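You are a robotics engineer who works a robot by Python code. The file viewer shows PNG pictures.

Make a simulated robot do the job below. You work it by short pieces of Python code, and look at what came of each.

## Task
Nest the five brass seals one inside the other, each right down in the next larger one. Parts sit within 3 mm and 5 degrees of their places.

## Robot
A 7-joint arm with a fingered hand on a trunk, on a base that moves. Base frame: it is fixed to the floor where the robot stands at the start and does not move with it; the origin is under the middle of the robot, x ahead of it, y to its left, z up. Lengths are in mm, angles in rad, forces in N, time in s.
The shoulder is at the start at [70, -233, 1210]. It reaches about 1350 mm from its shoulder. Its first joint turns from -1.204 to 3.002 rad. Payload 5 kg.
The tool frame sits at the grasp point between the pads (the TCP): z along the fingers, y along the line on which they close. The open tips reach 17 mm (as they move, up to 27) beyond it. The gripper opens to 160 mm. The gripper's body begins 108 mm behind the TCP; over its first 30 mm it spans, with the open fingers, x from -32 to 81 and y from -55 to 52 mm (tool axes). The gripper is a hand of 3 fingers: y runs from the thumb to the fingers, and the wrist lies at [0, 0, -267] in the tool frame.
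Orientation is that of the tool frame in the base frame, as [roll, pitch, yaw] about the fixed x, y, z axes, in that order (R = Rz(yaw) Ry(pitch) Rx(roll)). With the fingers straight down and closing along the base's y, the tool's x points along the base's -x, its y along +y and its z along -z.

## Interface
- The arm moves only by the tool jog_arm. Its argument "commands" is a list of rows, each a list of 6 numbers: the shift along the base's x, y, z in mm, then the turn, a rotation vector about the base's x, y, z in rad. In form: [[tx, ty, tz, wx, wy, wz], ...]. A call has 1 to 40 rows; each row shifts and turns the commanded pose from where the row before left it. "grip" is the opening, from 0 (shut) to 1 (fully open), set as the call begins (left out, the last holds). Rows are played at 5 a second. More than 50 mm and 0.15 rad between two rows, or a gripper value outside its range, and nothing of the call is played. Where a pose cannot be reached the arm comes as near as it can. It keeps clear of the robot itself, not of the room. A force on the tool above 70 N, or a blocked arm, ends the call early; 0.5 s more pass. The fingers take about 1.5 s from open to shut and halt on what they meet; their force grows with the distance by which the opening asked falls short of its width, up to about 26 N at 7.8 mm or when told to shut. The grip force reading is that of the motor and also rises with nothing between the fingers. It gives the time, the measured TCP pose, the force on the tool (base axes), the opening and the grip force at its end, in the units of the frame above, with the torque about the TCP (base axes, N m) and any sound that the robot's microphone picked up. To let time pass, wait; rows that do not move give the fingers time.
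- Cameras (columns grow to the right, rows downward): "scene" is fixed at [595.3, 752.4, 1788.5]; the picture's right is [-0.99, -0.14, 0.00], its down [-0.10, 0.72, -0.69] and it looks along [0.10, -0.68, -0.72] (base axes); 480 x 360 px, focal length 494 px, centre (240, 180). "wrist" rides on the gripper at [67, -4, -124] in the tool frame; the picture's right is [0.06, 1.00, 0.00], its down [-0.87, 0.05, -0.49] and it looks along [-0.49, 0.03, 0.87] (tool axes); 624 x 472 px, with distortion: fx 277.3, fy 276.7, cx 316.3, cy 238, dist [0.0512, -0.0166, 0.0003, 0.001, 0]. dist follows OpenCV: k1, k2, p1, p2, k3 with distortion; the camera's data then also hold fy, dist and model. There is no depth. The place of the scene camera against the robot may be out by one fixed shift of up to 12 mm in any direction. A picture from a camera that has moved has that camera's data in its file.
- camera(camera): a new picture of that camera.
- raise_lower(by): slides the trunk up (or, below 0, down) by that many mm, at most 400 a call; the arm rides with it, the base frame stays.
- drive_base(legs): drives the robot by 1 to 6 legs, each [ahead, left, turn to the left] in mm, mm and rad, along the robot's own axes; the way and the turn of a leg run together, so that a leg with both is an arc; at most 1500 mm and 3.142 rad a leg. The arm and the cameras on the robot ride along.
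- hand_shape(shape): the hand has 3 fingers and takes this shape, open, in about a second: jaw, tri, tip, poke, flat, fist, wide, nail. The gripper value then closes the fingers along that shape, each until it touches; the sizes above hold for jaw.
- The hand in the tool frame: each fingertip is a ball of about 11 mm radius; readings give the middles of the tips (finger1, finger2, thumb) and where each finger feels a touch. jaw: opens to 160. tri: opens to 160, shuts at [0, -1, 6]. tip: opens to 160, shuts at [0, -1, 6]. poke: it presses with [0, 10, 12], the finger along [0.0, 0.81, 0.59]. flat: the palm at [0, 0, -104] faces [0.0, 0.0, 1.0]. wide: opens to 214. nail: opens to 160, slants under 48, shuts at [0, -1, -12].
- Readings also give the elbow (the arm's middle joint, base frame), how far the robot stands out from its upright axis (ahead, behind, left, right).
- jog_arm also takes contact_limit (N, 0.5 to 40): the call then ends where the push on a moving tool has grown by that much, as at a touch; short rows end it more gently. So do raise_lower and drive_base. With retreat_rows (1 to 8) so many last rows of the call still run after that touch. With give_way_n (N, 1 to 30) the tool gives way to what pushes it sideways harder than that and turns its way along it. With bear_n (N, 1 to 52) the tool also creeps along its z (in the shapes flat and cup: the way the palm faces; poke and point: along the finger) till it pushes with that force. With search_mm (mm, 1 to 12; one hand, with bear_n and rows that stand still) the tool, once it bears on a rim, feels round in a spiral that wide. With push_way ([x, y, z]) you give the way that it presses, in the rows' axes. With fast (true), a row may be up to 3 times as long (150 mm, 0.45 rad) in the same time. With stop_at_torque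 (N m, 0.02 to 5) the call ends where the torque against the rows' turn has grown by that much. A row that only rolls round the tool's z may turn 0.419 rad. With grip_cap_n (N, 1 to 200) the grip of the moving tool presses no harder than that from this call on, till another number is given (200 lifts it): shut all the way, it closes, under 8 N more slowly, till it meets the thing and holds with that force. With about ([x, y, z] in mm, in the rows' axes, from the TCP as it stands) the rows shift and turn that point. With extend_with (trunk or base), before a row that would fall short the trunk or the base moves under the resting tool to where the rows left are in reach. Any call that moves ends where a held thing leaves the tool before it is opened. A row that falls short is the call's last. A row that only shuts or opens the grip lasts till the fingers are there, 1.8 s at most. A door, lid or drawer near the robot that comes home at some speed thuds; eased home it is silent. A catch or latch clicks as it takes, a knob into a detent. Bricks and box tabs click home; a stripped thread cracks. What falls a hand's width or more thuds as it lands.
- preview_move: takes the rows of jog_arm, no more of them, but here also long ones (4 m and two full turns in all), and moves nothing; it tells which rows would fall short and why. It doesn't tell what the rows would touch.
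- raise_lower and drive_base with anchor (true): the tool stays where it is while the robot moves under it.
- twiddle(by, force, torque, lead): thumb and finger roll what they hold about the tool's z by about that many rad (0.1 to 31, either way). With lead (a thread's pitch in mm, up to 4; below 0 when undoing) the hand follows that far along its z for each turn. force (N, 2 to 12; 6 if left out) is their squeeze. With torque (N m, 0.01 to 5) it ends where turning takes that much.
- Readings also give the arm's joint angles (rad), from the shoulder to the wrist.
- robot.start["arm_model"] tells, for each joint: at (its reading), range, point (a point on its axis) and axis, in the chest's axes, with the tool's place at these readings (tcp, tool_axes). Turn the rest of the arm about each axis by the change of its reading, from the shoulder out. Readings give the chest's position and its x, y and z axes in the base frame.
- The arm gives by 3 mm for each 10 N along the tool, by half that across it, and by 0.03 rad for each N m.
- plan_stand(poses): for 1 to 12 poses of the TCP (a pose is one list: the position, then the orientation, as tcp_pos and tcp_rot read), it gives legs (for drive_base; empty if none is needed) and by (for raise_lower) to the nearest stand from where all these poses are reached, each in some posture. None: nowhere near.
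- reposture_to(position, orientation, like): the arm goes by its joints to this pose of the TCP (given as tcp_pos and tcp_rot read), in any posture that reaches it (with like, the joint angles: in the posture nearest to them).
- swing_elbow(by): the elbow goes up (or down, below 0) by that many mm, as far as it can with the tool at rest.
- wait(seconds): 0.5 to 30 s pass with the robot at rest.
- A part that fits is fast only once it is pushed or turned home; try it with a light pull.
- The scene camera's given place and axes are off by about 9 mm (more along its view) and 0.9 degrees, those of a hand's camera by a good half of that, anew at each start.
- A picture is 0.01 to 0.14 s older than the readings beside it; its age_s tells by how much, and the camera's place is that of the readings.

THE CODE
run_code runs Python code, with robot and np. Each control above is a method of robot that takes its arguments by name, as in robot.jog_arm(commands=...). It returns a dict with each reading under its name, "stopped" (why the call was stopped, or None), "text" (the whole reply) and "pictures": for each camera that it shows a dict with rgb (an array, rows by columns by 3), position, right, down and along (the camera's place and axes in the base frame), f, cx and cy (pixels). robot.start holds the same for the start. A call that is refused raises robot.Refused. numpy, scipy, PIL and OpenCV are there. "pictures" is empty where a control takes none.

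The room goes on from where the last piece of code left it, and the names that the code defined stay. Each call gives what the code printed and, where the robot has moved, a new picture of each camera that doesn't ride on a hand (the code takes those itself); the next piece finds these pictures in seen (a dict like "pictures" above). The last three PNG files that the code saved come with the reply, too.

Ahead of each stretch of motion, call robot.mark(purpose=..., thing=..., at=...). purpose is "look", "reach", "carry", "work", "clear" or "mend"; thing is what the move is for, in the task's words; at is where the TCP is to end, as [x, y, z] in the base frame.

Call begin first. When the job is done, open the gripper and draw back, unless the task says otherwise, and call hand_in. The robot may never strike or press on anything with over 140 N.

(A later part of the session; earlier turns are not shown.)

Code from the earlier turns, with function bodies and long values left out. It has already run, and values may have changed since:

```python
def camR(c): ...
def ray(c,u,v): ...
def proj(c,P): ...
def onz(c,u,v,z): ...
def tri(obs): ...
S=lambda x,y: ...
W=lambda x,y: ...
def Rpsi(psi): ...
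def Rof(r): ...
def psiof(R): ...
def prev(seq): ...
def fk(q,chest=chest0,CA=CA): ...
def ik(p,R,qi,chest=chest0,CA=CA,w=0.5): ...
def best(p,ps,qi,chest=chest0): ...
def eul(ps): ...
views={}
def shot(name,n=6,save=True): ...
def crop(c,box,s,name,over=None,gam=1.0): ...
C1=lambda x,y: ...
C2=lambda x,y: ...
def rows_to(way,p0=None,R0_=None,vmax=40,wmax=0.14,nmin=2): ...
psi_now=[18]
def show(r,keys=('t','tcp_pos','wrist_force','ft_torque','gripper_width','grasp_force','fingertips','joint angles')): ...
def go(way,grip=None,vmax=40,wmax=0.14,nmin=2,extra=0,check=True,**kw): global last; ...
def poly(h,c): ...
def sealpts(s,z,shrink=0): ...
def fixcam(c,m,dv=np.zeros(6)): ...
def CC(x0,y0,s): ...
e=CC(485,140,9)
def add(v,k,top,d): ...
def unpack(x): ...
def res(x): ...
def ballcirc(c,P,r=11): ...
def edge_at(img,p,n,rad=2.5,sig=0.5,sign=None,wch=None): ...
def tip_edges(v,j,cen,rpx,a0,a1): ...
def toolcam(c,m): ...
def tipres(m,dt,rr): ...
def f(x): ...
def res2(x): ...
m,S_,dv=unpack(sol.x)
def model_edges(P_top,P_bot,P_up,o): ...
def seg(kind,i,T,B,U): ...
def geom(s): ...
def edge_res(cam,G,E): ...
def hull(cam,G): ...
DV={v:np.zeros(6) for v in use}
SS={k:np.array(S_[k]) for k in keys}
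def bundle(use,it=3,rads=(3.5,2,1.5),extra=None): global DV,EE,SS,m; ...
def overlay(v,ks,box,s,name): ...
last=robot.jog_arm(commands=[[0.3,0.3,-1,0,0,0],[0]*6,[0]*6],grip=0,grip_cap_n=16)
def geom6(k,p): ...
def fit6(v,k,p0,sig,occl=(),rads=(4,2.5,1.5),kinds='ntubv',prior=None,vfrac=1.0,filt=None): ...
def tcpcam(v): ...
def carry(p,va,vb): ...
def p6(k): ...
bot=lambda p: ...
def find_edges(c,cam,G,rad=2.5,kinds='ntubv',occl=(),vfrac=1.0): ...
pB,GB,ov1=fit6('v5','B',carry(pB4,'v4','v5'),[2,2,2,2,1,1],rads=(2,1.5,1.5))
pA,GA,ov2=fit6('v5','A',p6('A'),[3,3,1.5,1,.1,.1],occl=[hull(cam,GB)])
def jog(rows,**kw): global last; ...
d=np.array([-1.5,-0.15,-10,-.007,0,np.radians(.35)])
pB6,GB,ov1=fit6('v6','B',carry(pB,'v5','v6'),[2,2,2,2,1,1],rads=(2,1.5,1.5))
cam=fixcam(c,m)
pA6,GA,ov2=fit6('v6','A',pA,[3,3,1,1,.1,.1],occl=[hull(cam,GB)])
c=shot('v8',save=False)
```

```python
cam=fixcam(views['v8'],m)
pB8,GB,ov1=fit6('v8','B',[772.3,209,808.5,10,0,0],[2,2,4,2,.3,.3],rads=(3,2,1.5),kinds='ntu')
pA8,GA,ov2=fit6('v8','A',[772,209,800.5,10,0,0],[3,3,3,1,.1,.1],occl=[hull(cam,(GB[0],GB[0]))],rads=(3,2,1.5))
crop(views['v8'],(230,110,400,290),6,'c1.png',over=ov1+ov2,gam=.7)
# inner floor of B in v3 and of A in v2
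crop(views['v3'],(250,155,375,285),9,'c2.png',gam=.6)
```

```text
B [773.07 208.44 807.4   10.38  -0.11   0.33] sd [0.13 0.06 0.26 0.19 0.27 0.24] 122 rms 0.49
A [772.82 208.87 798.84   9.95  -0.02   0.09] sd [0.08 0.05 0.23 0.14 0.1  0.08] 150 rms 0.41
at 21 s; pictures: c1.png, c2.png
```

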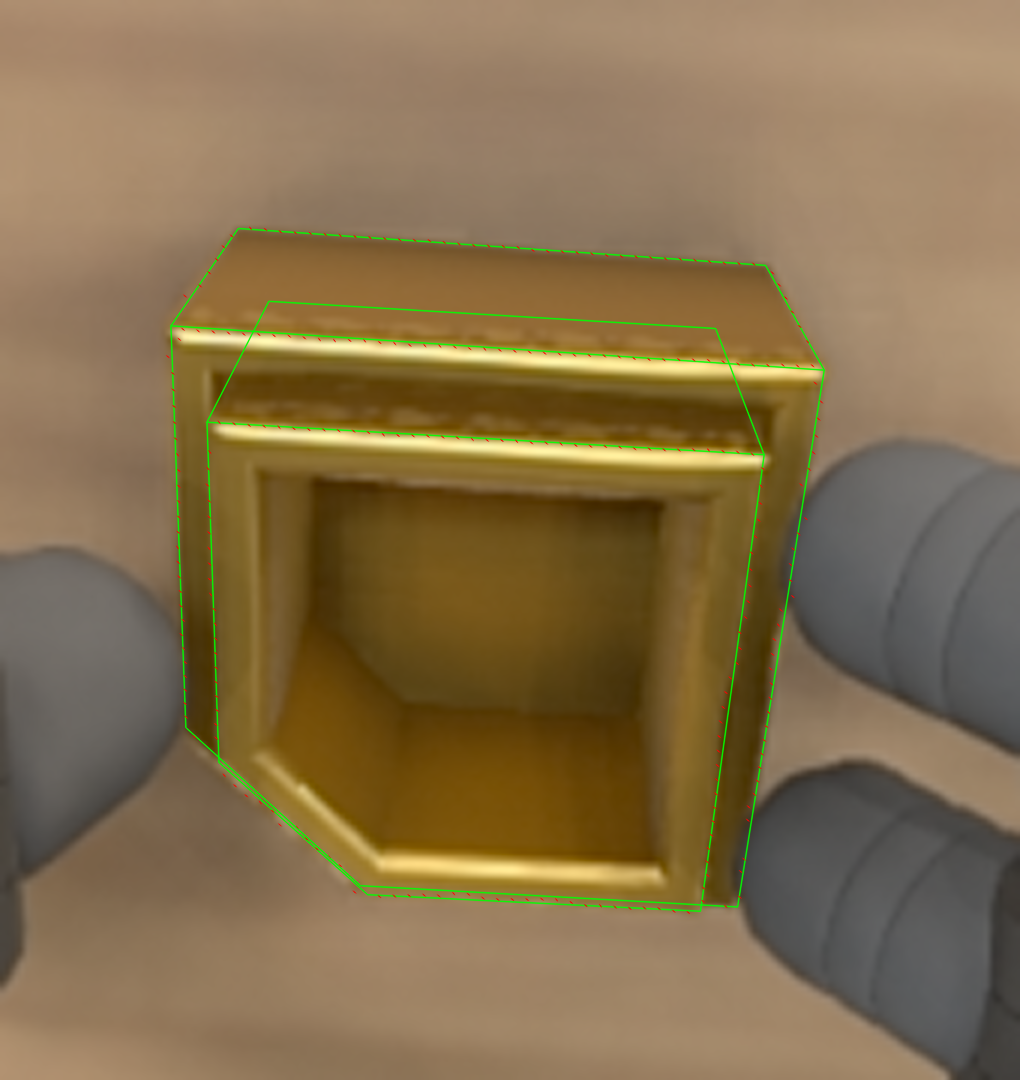

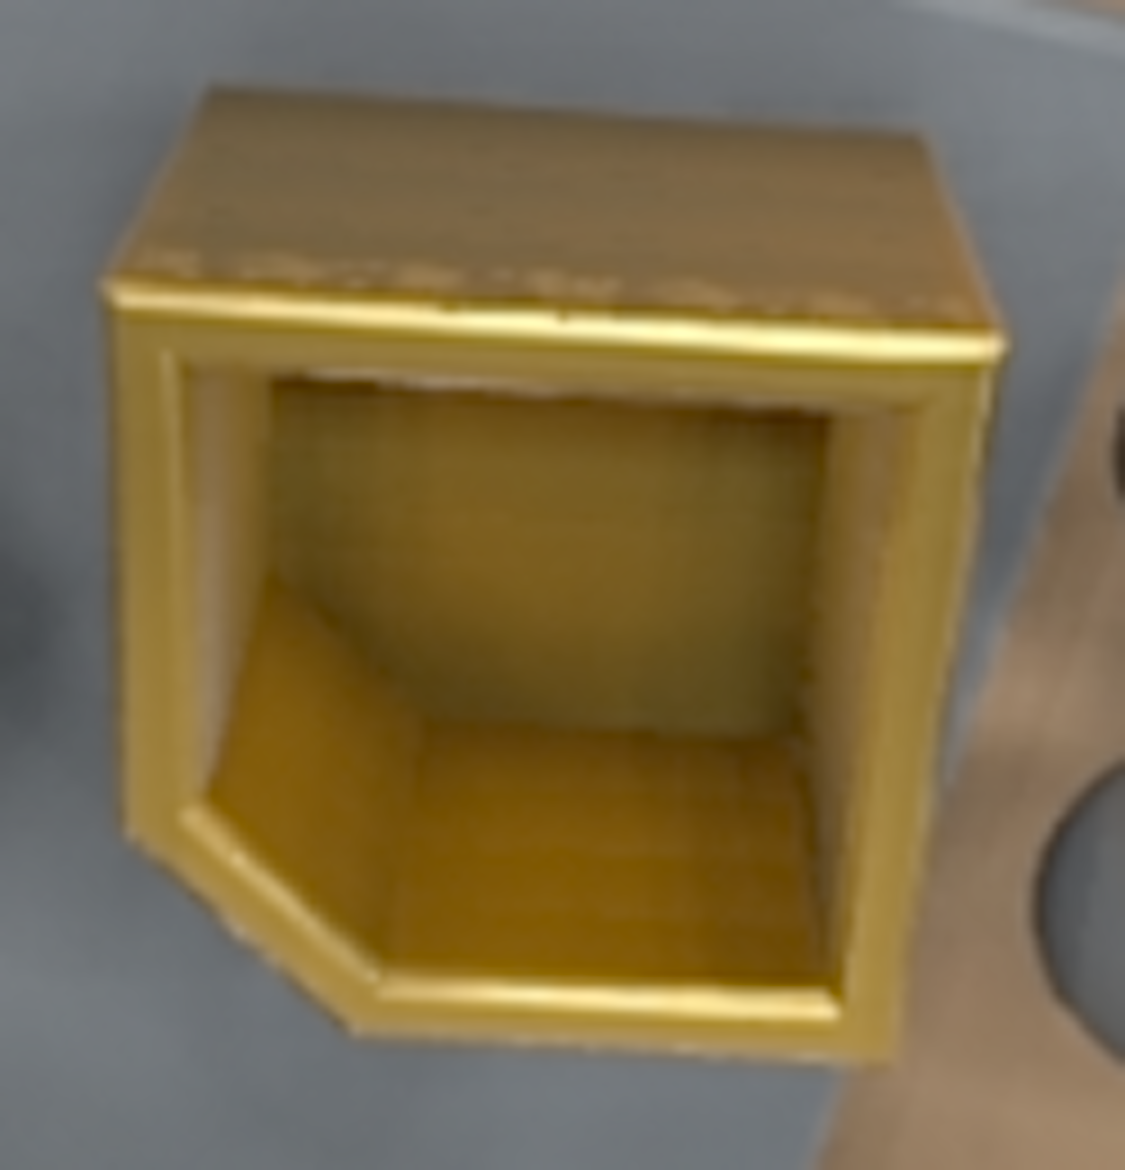

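```python
def local(s,P):
    t=np.radians(s[2]);return np.array([[np.cos(t),np.sin(t)],[-np.sin(t),np.cos(t)]])@(P[:2]-s[:2])
g=CC(250,155,9);cam=fixcam(views['v3'],m,DV['v3'])
for z in (772,775,777,779): print('B',round(z-SS['B'][6],1),[local(SS['B'],onz(cam,*g(*p),z)) for p in [(272,575),(425,722),(797,742),(826,430)]])
print('B rim inner',[local(SS['B'],onz(cam,*g(*p),SS['B'][5]-.3)) for p in [(208,795),(380,975),(836,988),(600,395)]])
cam=fixcam(views['v2'],m,DV['v2'])
for z in (766,769,771,773): print('A',round(z-SS['A'][6],1),[local(SS['A'],onz(cam,*e(*p),z)) for p in [(555,825),(700,640),(830,470),(445,810)]])
```

```text
B 3.5 [array([  9.98, -18.4 ]), array([20.9 , -7.48]), array([20.79, 19.24]), array([-3.23, 18.66])]
B 6.5 [array([  8.53, -18.07]), array([19.25, -7.35]), array([19.14, 18.86]), array([-4.42, 18.29])]
B 8.5 [array([  7.57, -17.84]), array([18.15, -7.26]), array([18.04, 18.61]), array([-5.22, 18.04])]
B 10.5 [array([  6.61, -17.61]), array([17.05, -7.18]), array([16.94, 18.35]), array([-6.01, 17.8 ])]
B rim inner [array([  6.91, -17.98]), array([18.55, -8.05]), array([17.71, 18.75]), array([-18.44,   2.45])]
A 2.8 [array([22.8 , 28.37]), array([ 3.3, 27.7]), array([-13.16,  26.87]), array([24.27, 17.77])]
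A 5.8 [array([22.04, 25.24]), array([ 2.82, 24.59]), array([-13.41,  23.76]), array([23.49, 14.8 ])]
A 7.8 [array([21.54, 23.16]), array([ 2.5 , 22.51]), array([-13.58,  21.7 ]), array([22.97, 12.82])]
A 9.8 [array([21.03, 21.08]), array([ 2.18, 20.43]), array([-13.74,  19.63]), array([22.45, 10.83])]
at 21 s; pictures: none, as the robot has not moved
```

```python
robot.mark(purpose='reach',thing='middle brass seal',at=[893,-113,806])
psi_now[0]=10
go([([772,207,866],10),([890,-105,868],-52.5),([892.9,-112.6,845],-52.5),([892.9,-112.6,808],-52.5)],grip=56/160,vmax=38)
c=shot('v9')
pC9,G,ov=fit6('v9','C',p6('C'),[3,3,3,2,.2,.2],rads=(6,3,1.5))
crop(c,(230,130,400,290),6,'c1.png',over=ov,gam=.7);print(tcpcam('v9')[0])
```

```text
stopped: None | psi -52.63 zaxis [0.0013, -0.0027, -1.0] {'t': 24.4, 'tcp_pos': [892.7, -112.7, 806.0], 'wrist_force': [-0.7, 0.5, 0.7], 'ft_torque': [-0.01, -0.04, 0.01], 'gripper_width': 55.6, 'grasp_force': 0.1, 'fingertips': [[15.6, 39.2, 7.5], [-15.3, 37.5, 7.0], [-0.2, -39.7, 4.7]], 'joint angles': [1.777, 0.361, -2.039, 1.395, -1.218, 0.25, 1.953]} {"joints allow a turn about the tool's z of": [1.047, -5.236]}
[array([848.9, -61.4, 929.5]), array([848.9, -61.4, 929.5])] ['stopped', 'text', 'taken', 'pictures']
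C [ 894.62 -114.77  806.62  -52.54    0.09   -0.07] sd [0.08 0.09 0.19 0.2  0.14 0.15] 146 rms 0.39
[ 892.56 -112.57  805.09]
at 24 s; pictures: scene, v9.png, c1.png
```

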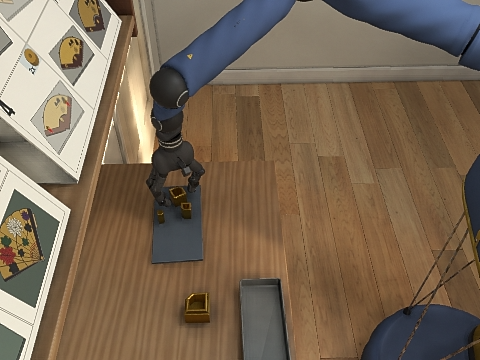

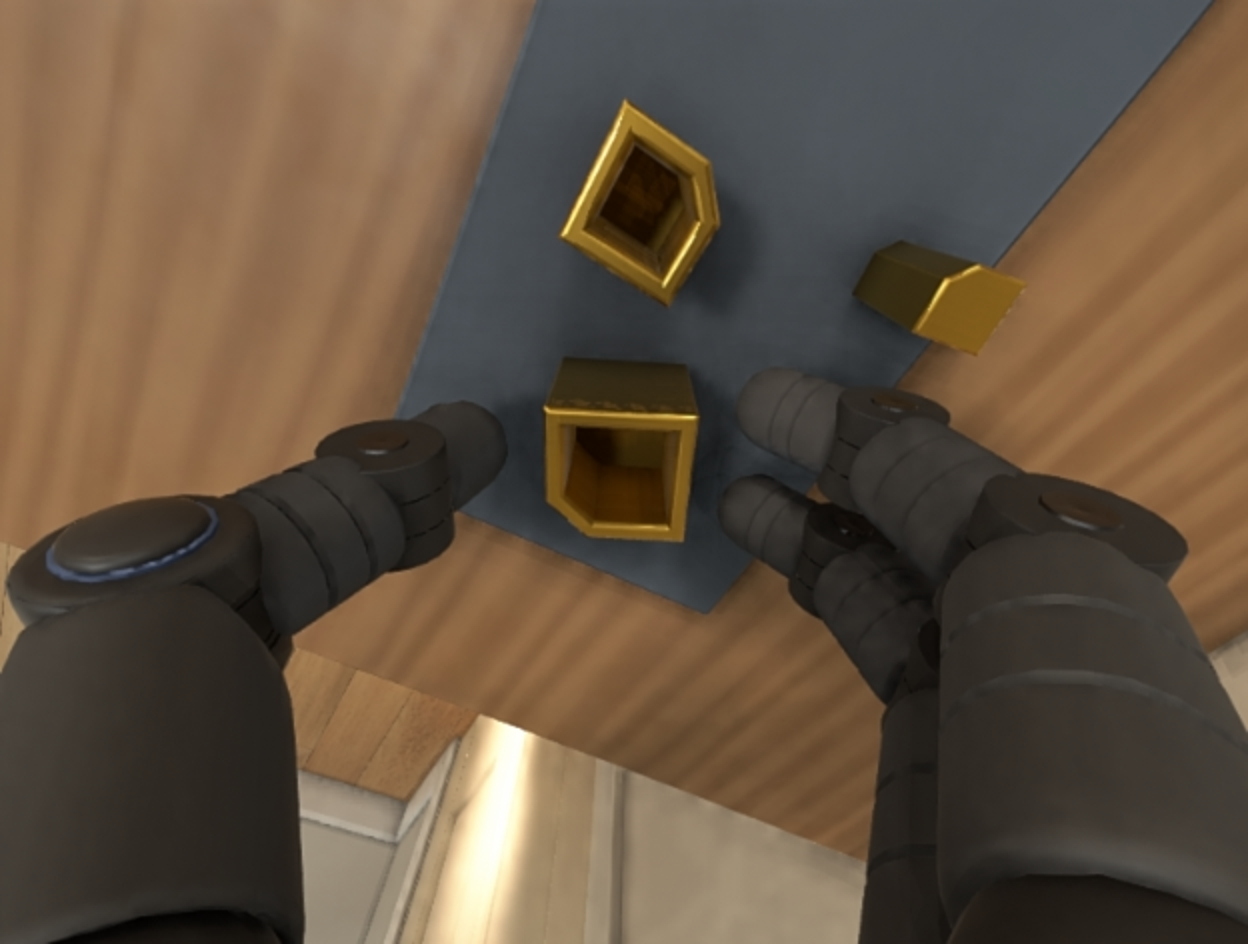

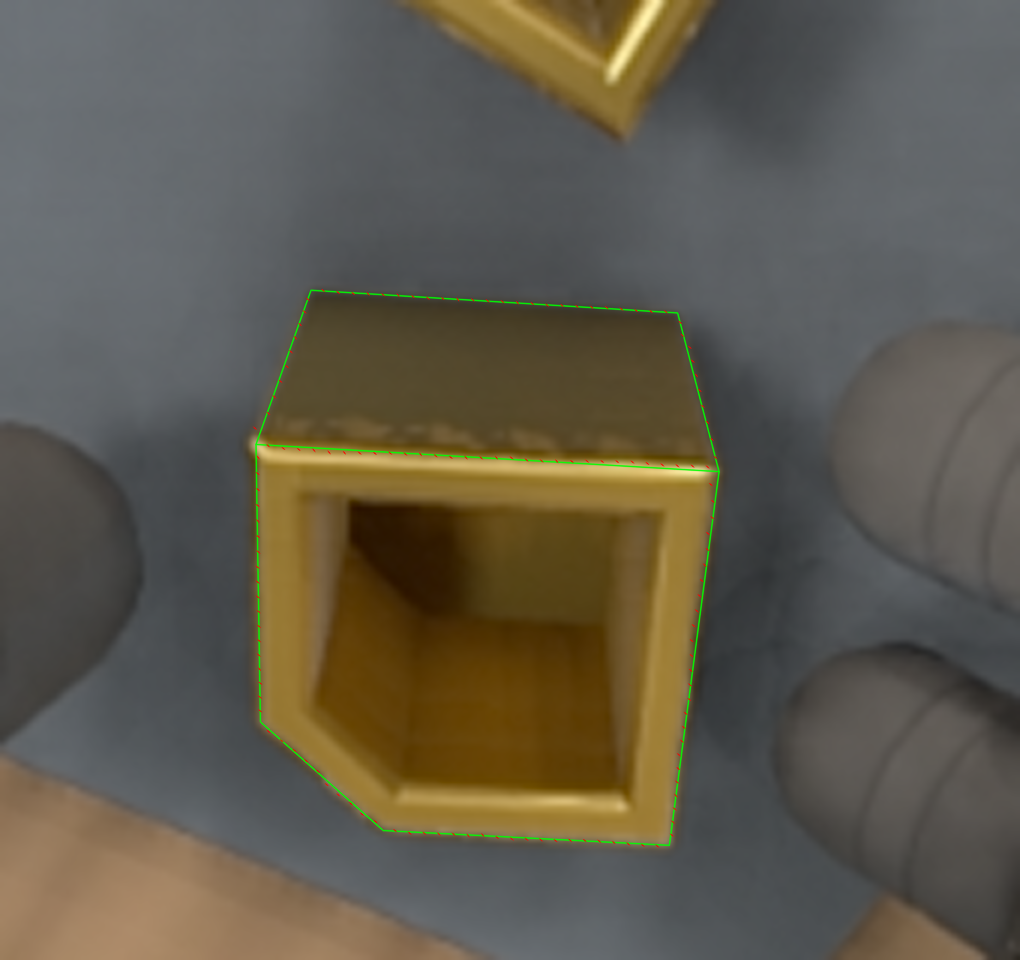

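```python
jog([[2.0,-2.2,.5,0,0,0]],grip=45/160)
jog([[0]*6,[0]*6],grip=0,grip_cap_n=16)
c=shot('v10',save=False)
pC10,G,ov=fit6('v10','C',pC9,[3,3,3,2,.5,.5],rads=(4,2,1.5))
crop(c,(230,130,400,290),6,'c1.png',over=ov,gam=.7);print(tcpcam('v10')[0])
```

```text
stopped: None | psi -52.63 zaxis [0.0013, -0.0027, -1.0] {'t': 25.1, 'tcp_pos': [895.8, -114.4, 806.5], 'wrist_force': [0.4, 0.4, -0.1], 'ft_torque': [-0.02, 0.0, 0.04], 'gripper_width': 45.9, 'grasp_force': 0.1, 'fingertips': [[15.1, 32.9, 6.3], [-14.6, 33.4, 6.6], [0.1, -35.2, 4.9]], 'joint angles': [1.777, 0.36, -2.039, 1.386, -1.218, 0.255, 1.944]} {"joints allow a turn about the tool's z of": [1.047, -5.061]}
stopped: None | psi -52.63 zaxis [0.0013, -0.0027, -1.0] {'t': 26.4, 'tcp_pos': [895.5, -114.4, 806.4], 'wrist_force': [-0.2, 0.0, 0.2], 'ft_torque': [-0.01, -0.02, 0.0], 'gripper_width': 31.8, 'grasp_force': 15.6, 'fingertips': [[15.1, 26.2, 5.2], [-15.0, 26.4, 5.6], [0.1, -27.8, 4.4]], 'joint angles': [1.777, 0.361, -2.039, 1.388, -1.218, 0.253, 1.944]} {'mean force': [-0.05, -0.08, -0.09], 'touch': [[16.0, 17.9, 7.0], [-15.2, 18.5, 6.0], [-0.6, -18.4, 5.4]], "joints allow a turn about the tool's z of": [1.047, -5.061]}
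[array([851.6, -62.5, 931.2]), array([851.6, -62.5, 931.2])] ['stopped', 'text', 'taken', 'pictures']
C [ 895.43 -113.95  806.85  -52.88    0.2     0.14] sd [0.09 0.11 0.22 0.24 0.21 0.22] 138 rms 0.47
[ 895.52 -113.67  806.88]
at 26 s; pictures: scene, c1.png
```

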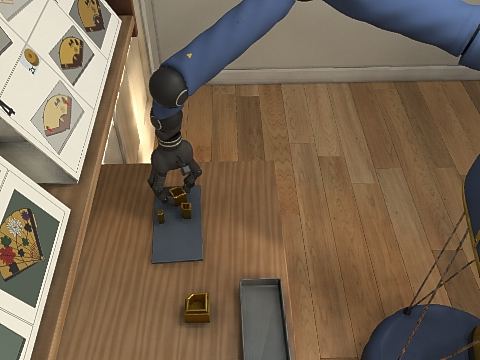

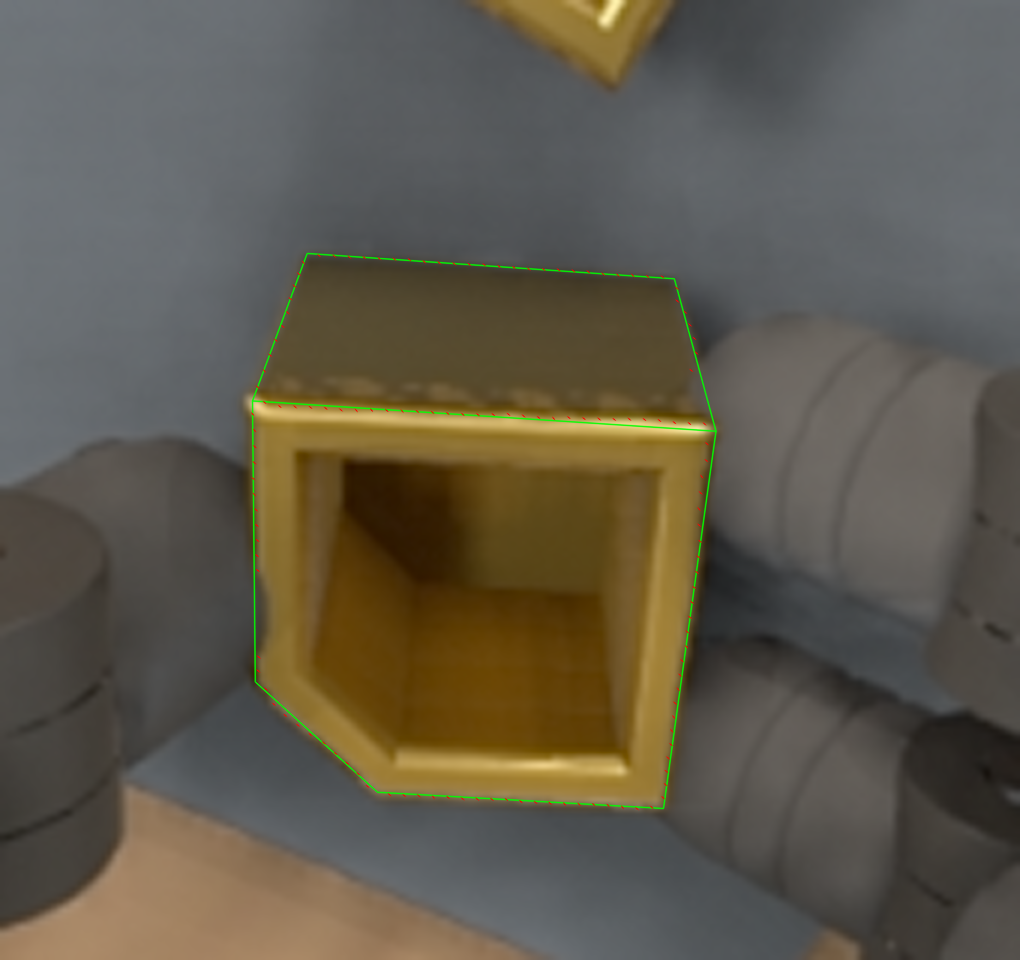

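```python
robot.mark(purpose='carry',thing='middle brass seal into the nest',at=[773,209,827])
go([([895.5,-114,850],-52.6),([893,-108,888],-50),([776,200,885],10.5),([773,208.8,856],10.5)],vmax=38,extra=1)
def hover(v,held,pheld,vprev,tgt,ptgt,outer=()):
    c=shot(v,save=False);cam=fixcam(c,m)
    ph,Gh,o1=fit6(v,held,carry(pheld,vprev,v),[2,2,2,2,1,1],rads=(2.5,1.5,1.5))
    pt,Gt,o2=fit6(v,tgt,ptgt,[3,3,1,1,.1,.1],occl=[hull(cam,Gh)],kinds='ntu',rads=(3.5,2,1.5))
    for k,p in outer:
        _,_,o3=fit6(v,k,p,[3,3,1,1,.1,.1],occl=[hull(cam,Gh),hull(cam,(Gt[0],Gt[0]))],rads=(3.5,2,1.5));o2=o2+o3
    crop(c,(240,120,390,280),7,'c1.png',over=o1+o2,gam=.7);crop(c,(240,120,390,280),7,'c2.png',gam=.7)
    print('offset',pt[:3]-bot(ph),'yaw %.2f'%(pt[3]-ph[3]),'tcp',tcpcam(v)[0]);return ph,pt
pC11,pB11=hover('v11','C',pC10,'v10','B',pB8,[('A',pA8)])
```

```text
stopped: None | psi 10.75 zaxis [-0.0064, -0.0039, -1.0] {'t': 29.7, 'tcp_pos': [771.4, 209.1, 855.3], 'wrist_force': [0.0, -0.6, -2.6], 'ft_torque': [0.0, -0.02, 0.02], 'gripper_width': 31.8, 'grasp_force': 15.8, 'fingertips': [[15.1, 26.2, 5.2], [-15.0, 26.4, 5.6], [0.1, -27.8, 4.4]], 'joint angles': [1.88, -0.061, -2.019, 1.429, -1.152, 0.37, 1.311]} {'touch': [[14.9, 18.3, 6.5], [-15.0, 18.3, 6.0], [0.3, -18.2, 5.4]], "joints allow a turn about the tool's z of": [1.745, -4.712]}
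[array([707.2, 192. , 980.7]), array([707.2, 192. , 980.7])] ['stopped', 'text', 'taken', 'pictures']
C [771.65 207.53 855.88  11.31   0.07   0.89] sd [0.12 0.07 0.22 0.24 0.37 0.18] 136 rms 0.47
B [772.61 209.49 807.48  10.51  -0.11   0.33] sd [0.19 0.19 0.69 0.39 0.1  0.1 ] 41 rms 0.24
A [772.34 209.18 798.97  10.19  -0.02   0.14] sd [0.1  0.08 0.41 0.18 0.1  0.09] 103 rms 0.35
offset [ 1.57  1.91 -9.61] yaw -0.80 tcp [771.56 208.04 855.79]
at 30 s; pictures: scene, c1.png, c2.png
```

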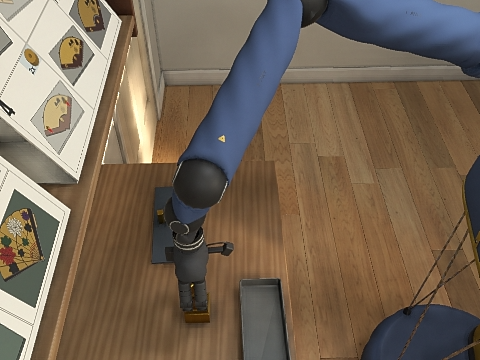

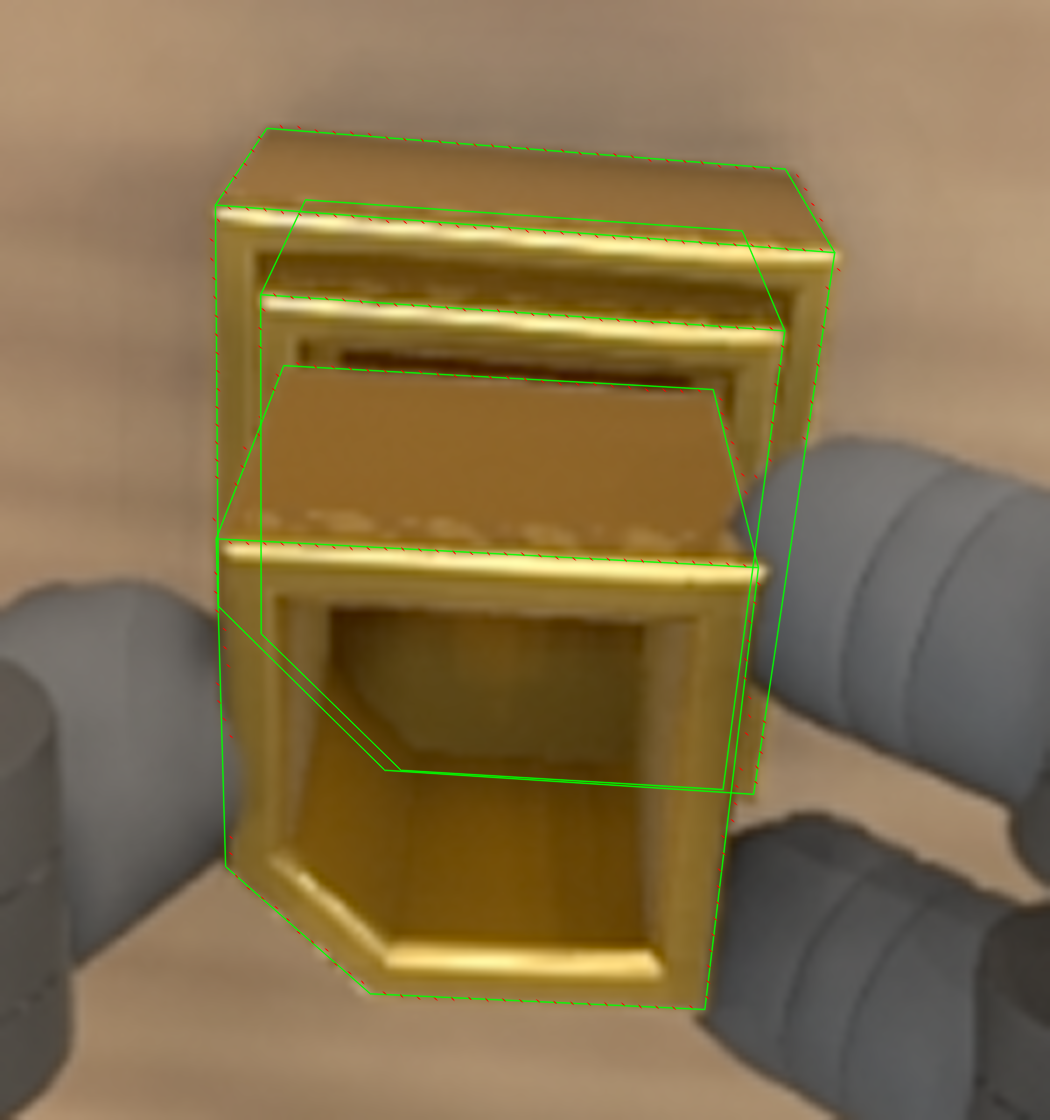

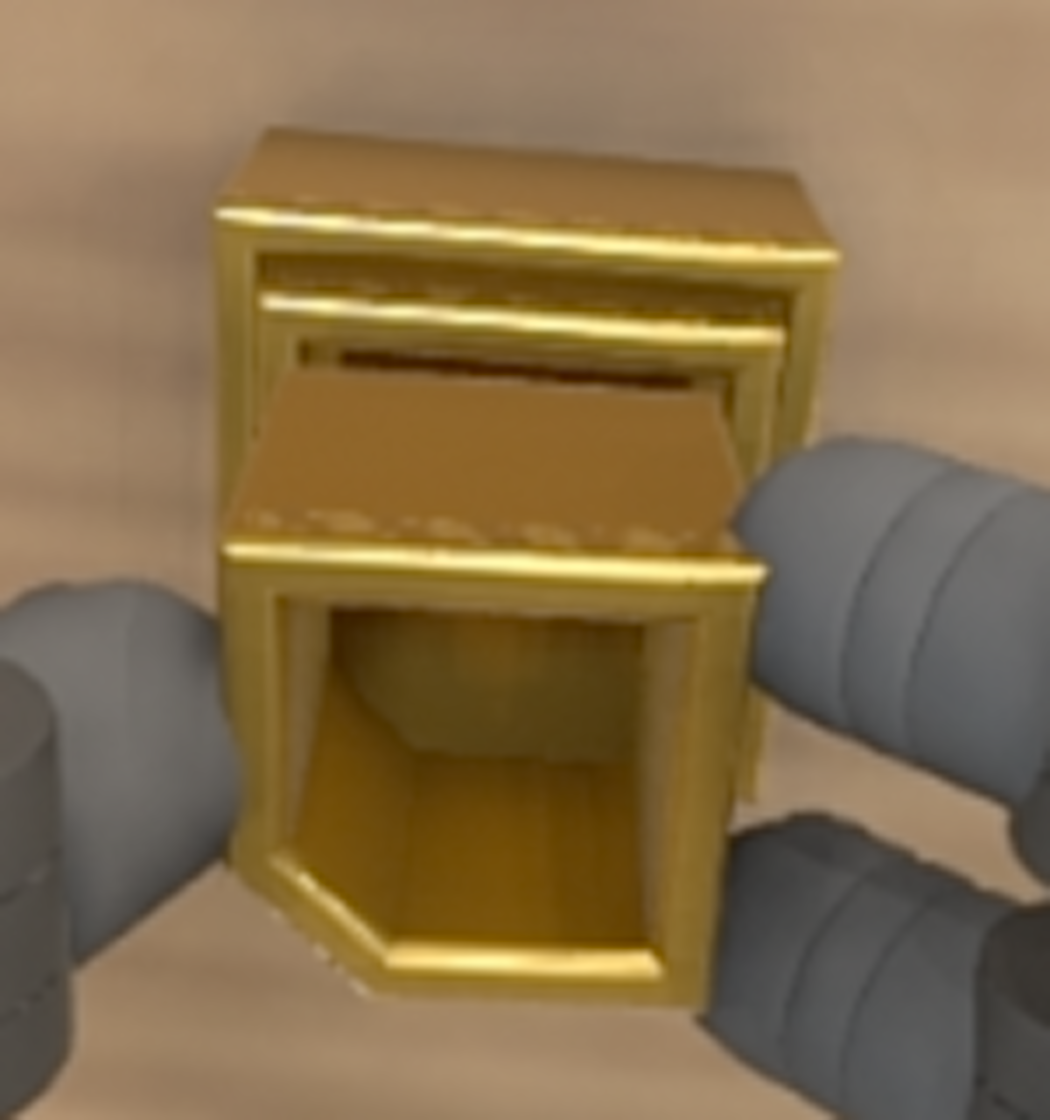

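```python
d=np.array([1.25,1.55,-6.3,0,-.008,np.radians(-.7)])
jog([d*.6,d*.4],contact_limit=5)
pC12,pB12=hover('v12','C',pC11,'v11','B',pB11,[('A',pA8)])
```

```text
stopped: None | psi 9.83 zaxis [0.0019, 0.0007, -1.0] {'t': 30.8, 'tcp_pos': [773.2, 209.5, 850.4], 'wrist_force': [-0.7, 0.7, -2.1], 'ft_torque': [0.01, -0.03, 0.0], 'gripper_width': 31.8, 'grasp_force': 16.1, 'fingertips': [[15.1, 26.2, 5.2], [-15.0, 26.4, 5.6], [0.1, -27.8, 4.4]], 'joint angles': [1.869, -0.061, -2.019, 1.424, -1.148, 0.356, 1.325]} {'touch': [[14.9, 18.4, 5.9], [-14.8, 18.0, 5.8], [0.0, -18.0, 5.1]], "joints allow a turn about the tool's z of": [1.745, -4.712]}
[array([708.6, 195.2, 975.1]), array([708.6, 195.2, 975.1])] ['stopped', 'text', 'taken', 'pictures']
C [774.21 209.99 850.7   10.4    0.25   0.49] sd [0.12 0.07 0.21 0.24 0.36 0.17] 133 rms 0.46
B [773.22 209.26 807.77   9.95  -0.1    0.33] sd [0.25 0.17 0.88 0.37 0.1  0.1 ] 39 rms 0.18
A [772.75 210.17 798.93   9.74  -0.03   0.16] sd [0.09 0.07 0.37 0.17 0.1  0.09] 110 rms 0.37
offset [-0.66 -0.9  -4.13] yaw -0.45 tcp [774.1  210.5  850.68]
at 31 s; pictures: scene, c1.png, c2.png
```

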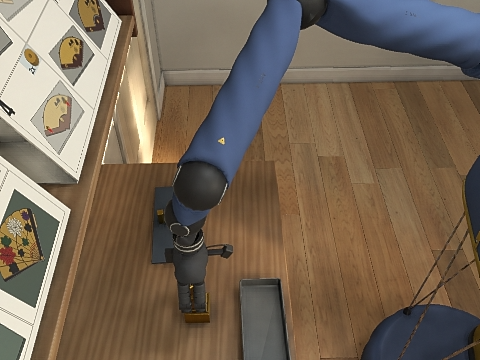

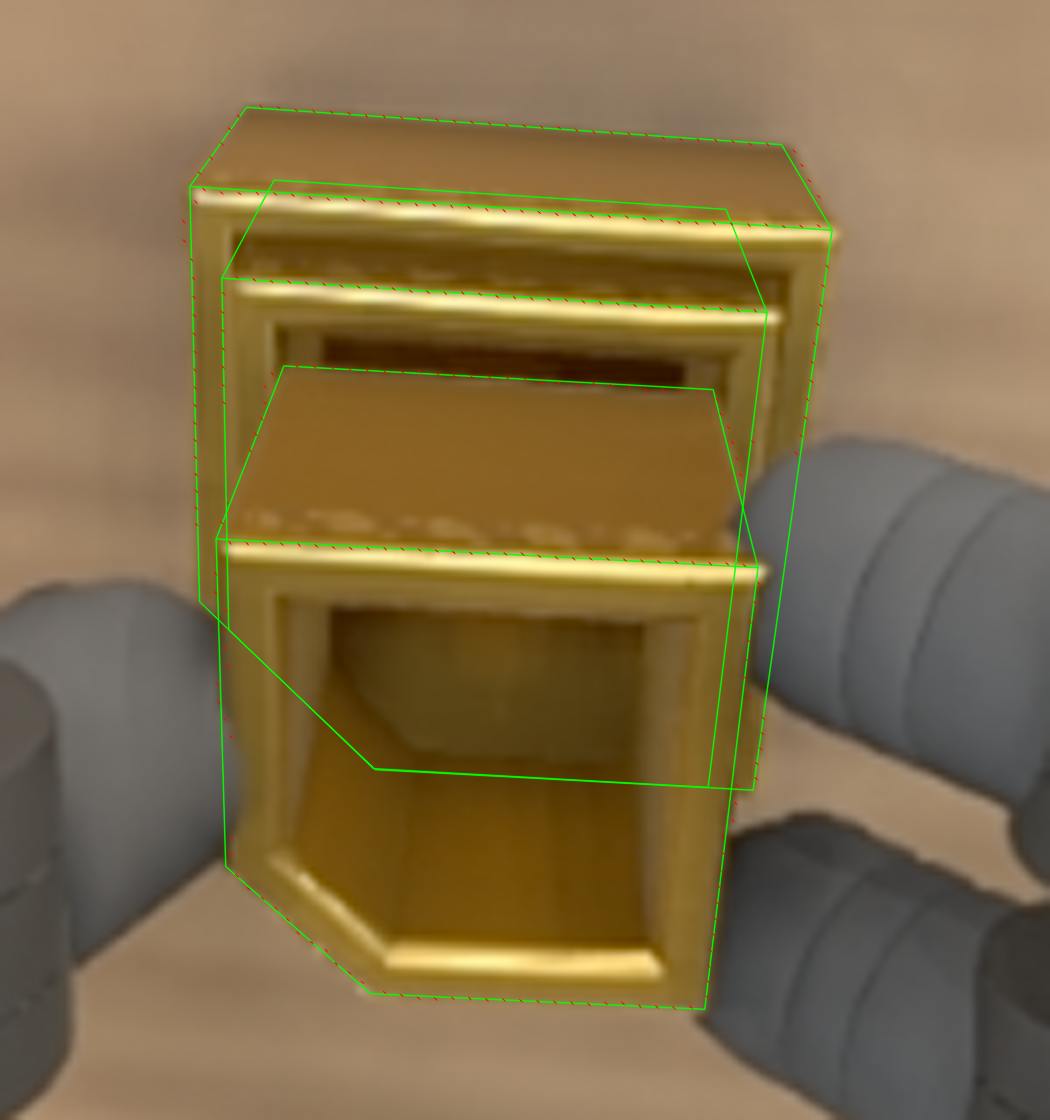

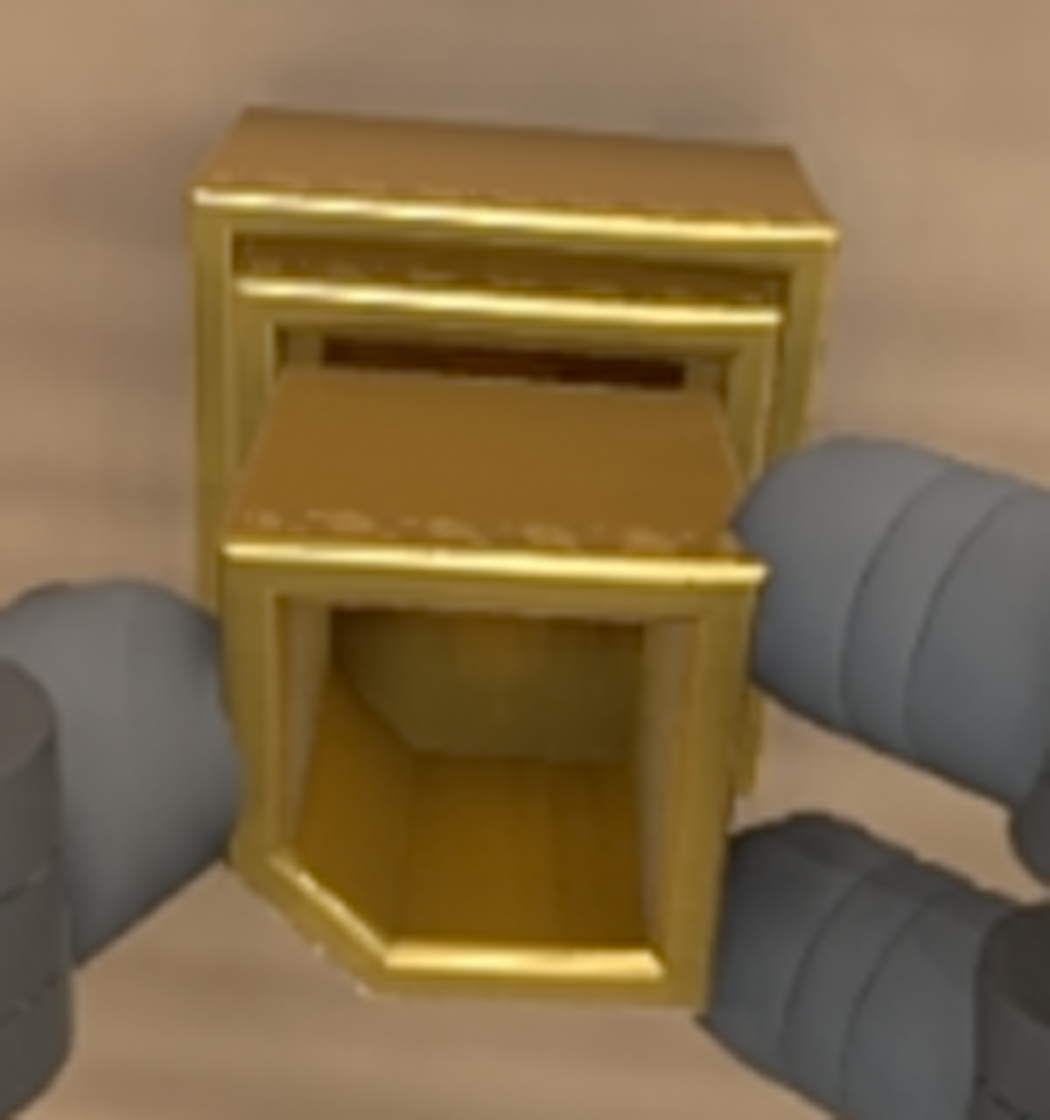

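```python
jog([[-.8,0,-1.5,0,0,-.005],[0,0,-3,0,0,0],[0,0,-5,0,0,0],[0,0,-5,0,0,0],[0,0,-5,0,0,0],[0,0,-4.5,0,0,0]],contact_limit=6)
c=shot('v13',save=False)
crop(c,(230,110,400,290),6,'c1.png',gam=.7);print(tcpcam('v13')[0])
```

```text
stopped: None | psi 9.66 zaxis [0.0013, -0.0014, -1.0] {'t': 32.4, 'tcp_pos': [772.2, 211.2, 826.3], 'wrist_force': [0.0, -0.7, -2.0], 'ft_torque': [0.0, -0.01, 0.04], 'gripper_width': 31.8, 'grasp_force': 14.9, 'fingertips': [[14.4, 24.6, 6.5], [-15.0, 26.4, 5.6], [-0.1, -26.8, 4.3]], 'joint angles': [1.841, -0.066, -2.03, 1.417, -1.138, 0.332, 1.326]} {'touch': [[15.1, 16.9, 6.2], [-15.0, 17.8, 5.6], [-0.2, -18.2, 5.2]], "joints allow a turn about the tool's z of": [1.745, -4.712]}
[array([706. , 197.1, 950.2]), array([706. , 197.1, 950.2])] ['stopped', 'text', 'taken', 'pictures']
[771.53 212.18 825.78]
at 32 s; pictures: scene, c1.png
```

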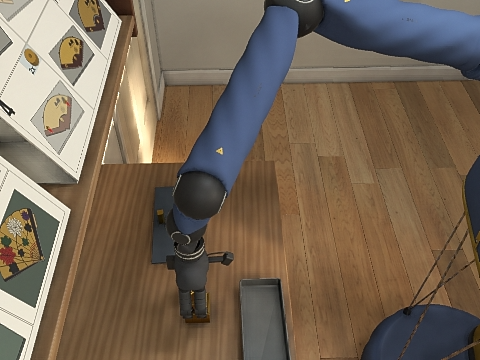

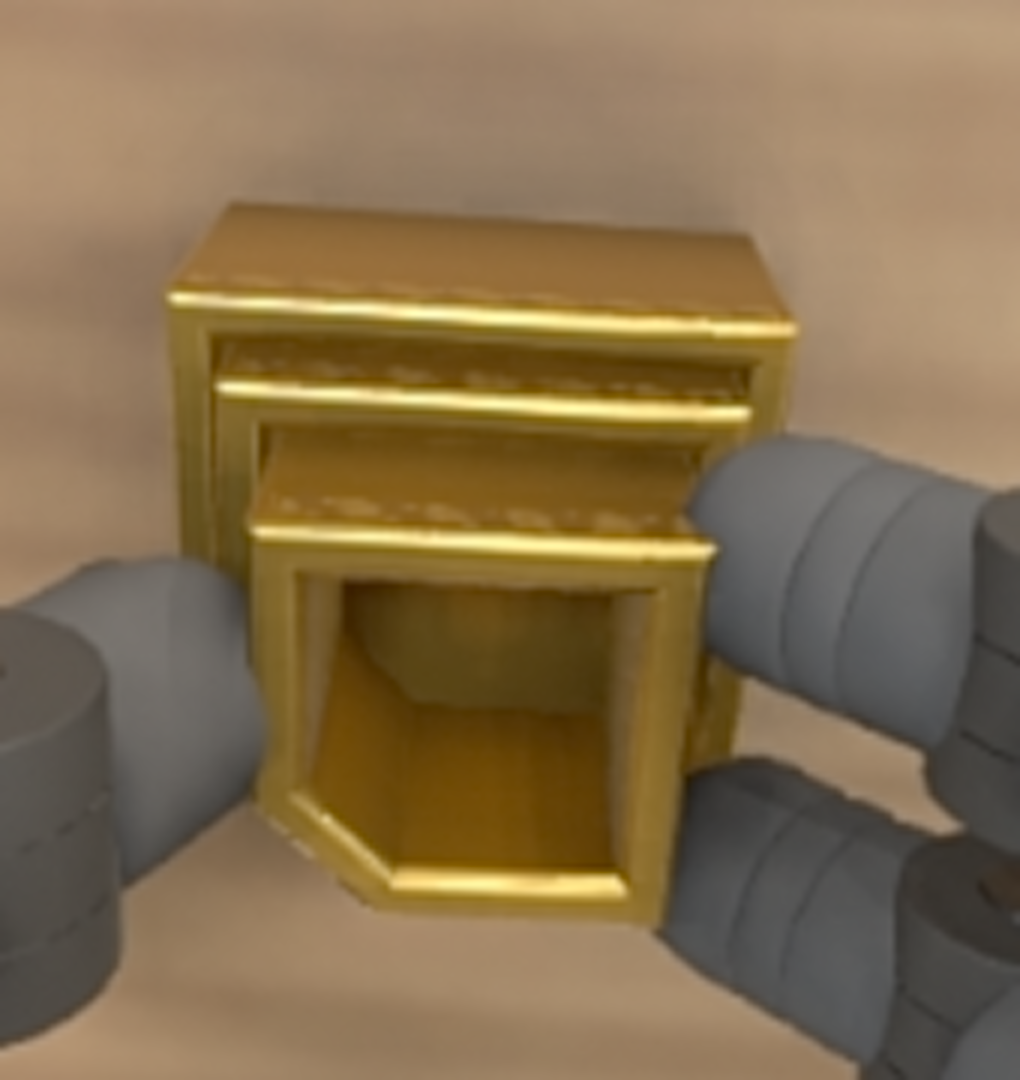

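```python
robot.mark(purpose='clear',thing='middle brass seal',at=[772,211,826])
jog([[0]*6,[0]*6],grip=50/160)
c=shot('v14',save=False);cam=fixcam(c,m)
pC14,GC,o1=fit6('v14','C',[772.6,211,815.5,10,0,0],[2,2,4,2,.3,.3],rads=(4,2,1.5),kinds='ntu')
pB14,GB,o2=fit6('v14','B',[*pC14[:2],807.4,10,0,0],[2,2,4,2,.3,.3],rads=(2,1.5,1.5),kinds='ntu',occl=[hull(cam,(GC[0],GC[0]))])
pA14,GA,o3=fit6('v14','A',[*pC14[:2],799,10,0,0],[3,3,3,1,.1,.1],occl=[hull(cam,(GB[0],GC[0]))],rads=(3,2,1.5))
crop(c,(240,120,390,280),7,'c1.png',over=o1+o2+o3,gam=.7)
```

```text
stopped: None | psi 9.66 zaxis [0.0011, -0.0004, -1.0] {'t': 33.8, 'tcp_pos': [772.0, 211.5, 826.0], 'wrist_force': [0.5, -0.8, -0.6], 'ft_torque': [0.03, 0.01, 0.04], 'gripper_width': 49.0, 'grasp_force': 0.1, 'fingertips': [[14.8, 35.2, 6.3], [-14.8, 34.9, 6.2], [0.2, -37.1, 4.8]], 'joint angles': [1.84, -0.066, -2.03, 1.417, -1.138, 0.33, 1.326]} {'mean force': [0.21, -0.21, -0.85], "joints allow a turn about the tool's z of": [1.745, -4.712]}
[array([705.7, 197.3, 949.9]), array([705.7, 197.3, 949.9])] ['stopped', 'text', 'taken', 'pictures']
C [772.19 211.51 813.24  10.19   0.    -0.19] sd [0.18 0.08 0.36 0.29 0.29 0.27] 86 rms 0.39
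B [770.61 211.32 809.4   10.52  -0.03   0.02] sd [0.13 0.07 0.34 0.23 0.29 0.3 ] 83 rms 0.39
A [771.25 211.04 797.88  10.05  -0.02   0.08] sd [0.08 0.05 0.25 0.14 0.1  0.08] 148 rms 0.39
at 34 s; pictures: scene, c1.png
```

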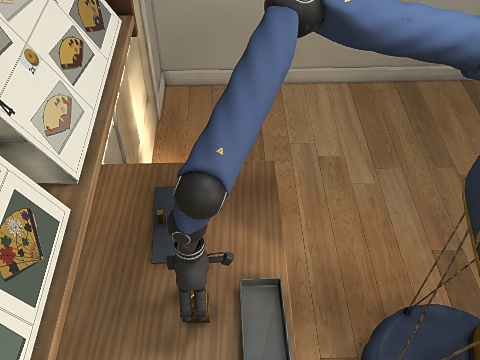

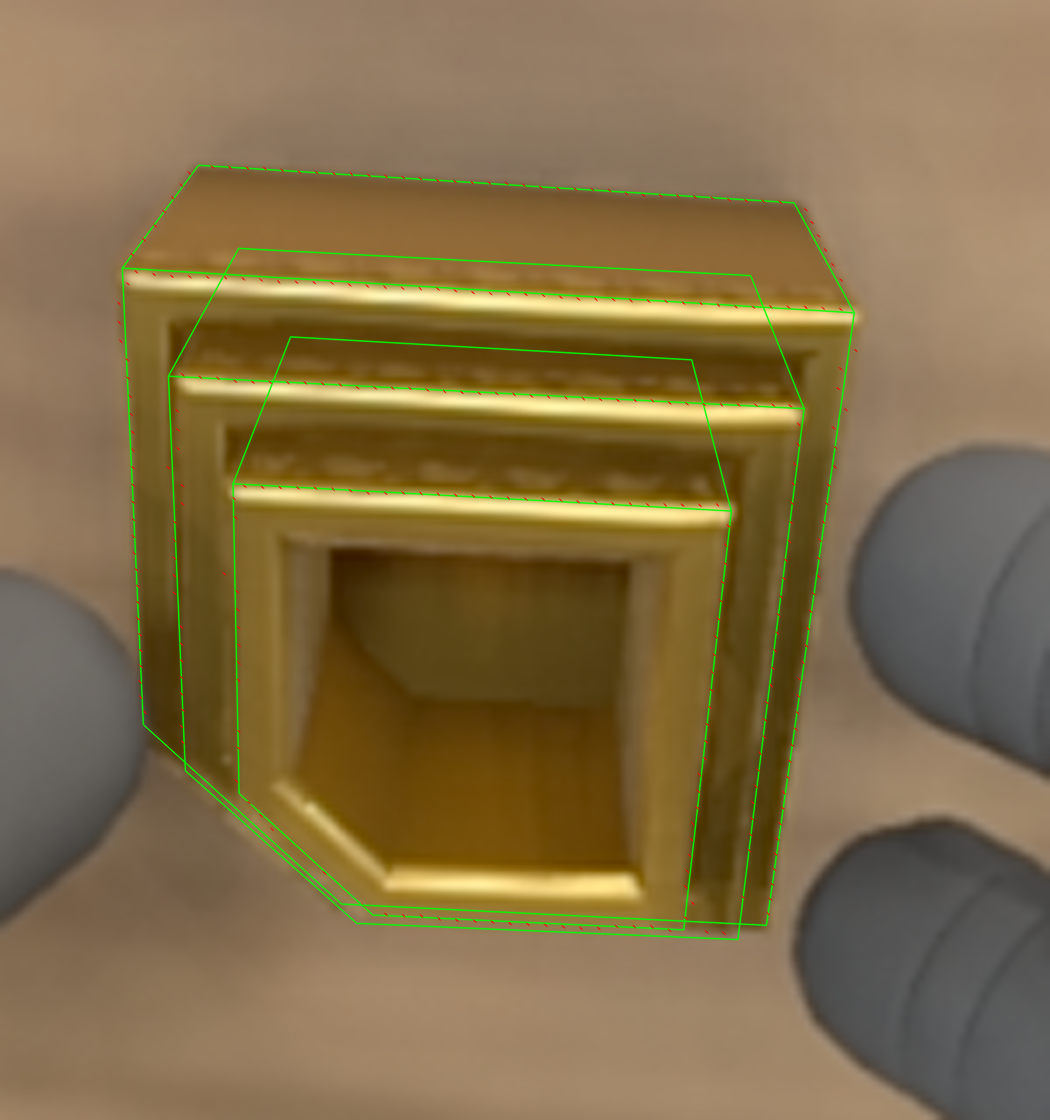

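```python
m_old=m.copy();SS_old={k:v.copy() for k,v in SS.items()}
pD9,_,o1=fit6('v9','D',p6('D')+[1.7,-2.1,0,0,0,0],[3,3,2,2,.2,.2],rads=(4,2,1.5))
pE9,_,o2=fit6('v9','E',p6('E')+[1.7,-2.1,0,0,0,0],[3,3,2,3,.2,.2],rads=(4,2,1.5))
DV['v9']=np.array([-1.7,2.1,0,0,0,0])
use={'v1':'BCDE','v2':'ABCD','v3':'BD','v9':'CDE'}
bundle(use,it=2,rads=(2.5,1.5))
overlay('v9','DE',(260,35,530,195),5,'c1.png')
```

```text
D [860.81 -65.95 806.69 100.46   0.     0.  ] sd [0.04 0.04 0.26 0.26 0.2  0.2 ] 98 rms 0.44
E [923.74 -36.   804.75 200.91   0.2   -0.1 ] sd [0.24 0.09 0.41 0.47 0.15 0.16] 101 rms 0.44
m [ 1.48 -0.6   3.96 -0.04  0.21  0.04] [0.59 0.76 1.25 0.08 0.14 0.24] rms 0.37467495333999884
A [773.79 206.48   8.99  27.64  16.75 803.1  765.14] [1.41 1.58 0.34 0.18 0.35 1.73 1.91]
B [830.5   39.75  22.24  22.74  13.62 807.78 768.84] [0.78 0.76 0.29 0.11 0.15 1.54 1.61]
C [ 892.63 -114.88  -52.68   17.81   10.46  807.22  768.83] [0.76 0.75 0.3  0.08 0.19 1.53 1.61]
D [858.97 -66.04  99.88  12.77   7.28 807.45 768.84] [0.63 0.64 0.31 0.06 0.09 1.53 1.61]
E [920.98 -36.53 200.73   7.94   4.56 806.77 768.84] [0.85 0.88 0.52 0.05 0.18 1.55 1.61]
v1 [-0.27 -0.1   0.27  0.06  0.03 -0.06] {'B': 80, 'C': 79, 'D': 56, 'E': 37}
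v2 [-0.27 -0.17 -0.52  0.04 -0.01  0.07] {'A': 113, 'B': 139, 'C': 121, 'D': 119}
v3 [ 0.73  0.03  0.17 -0.07  0.02  0.01] {'B': 182, 'D': 165}
v9 [-0.19  0.24  0.08 -0.03 -0.03 -0.02] {'C': 146, 'D': 96, 'E': 100}
at 34 s; pictures: c1.png
```

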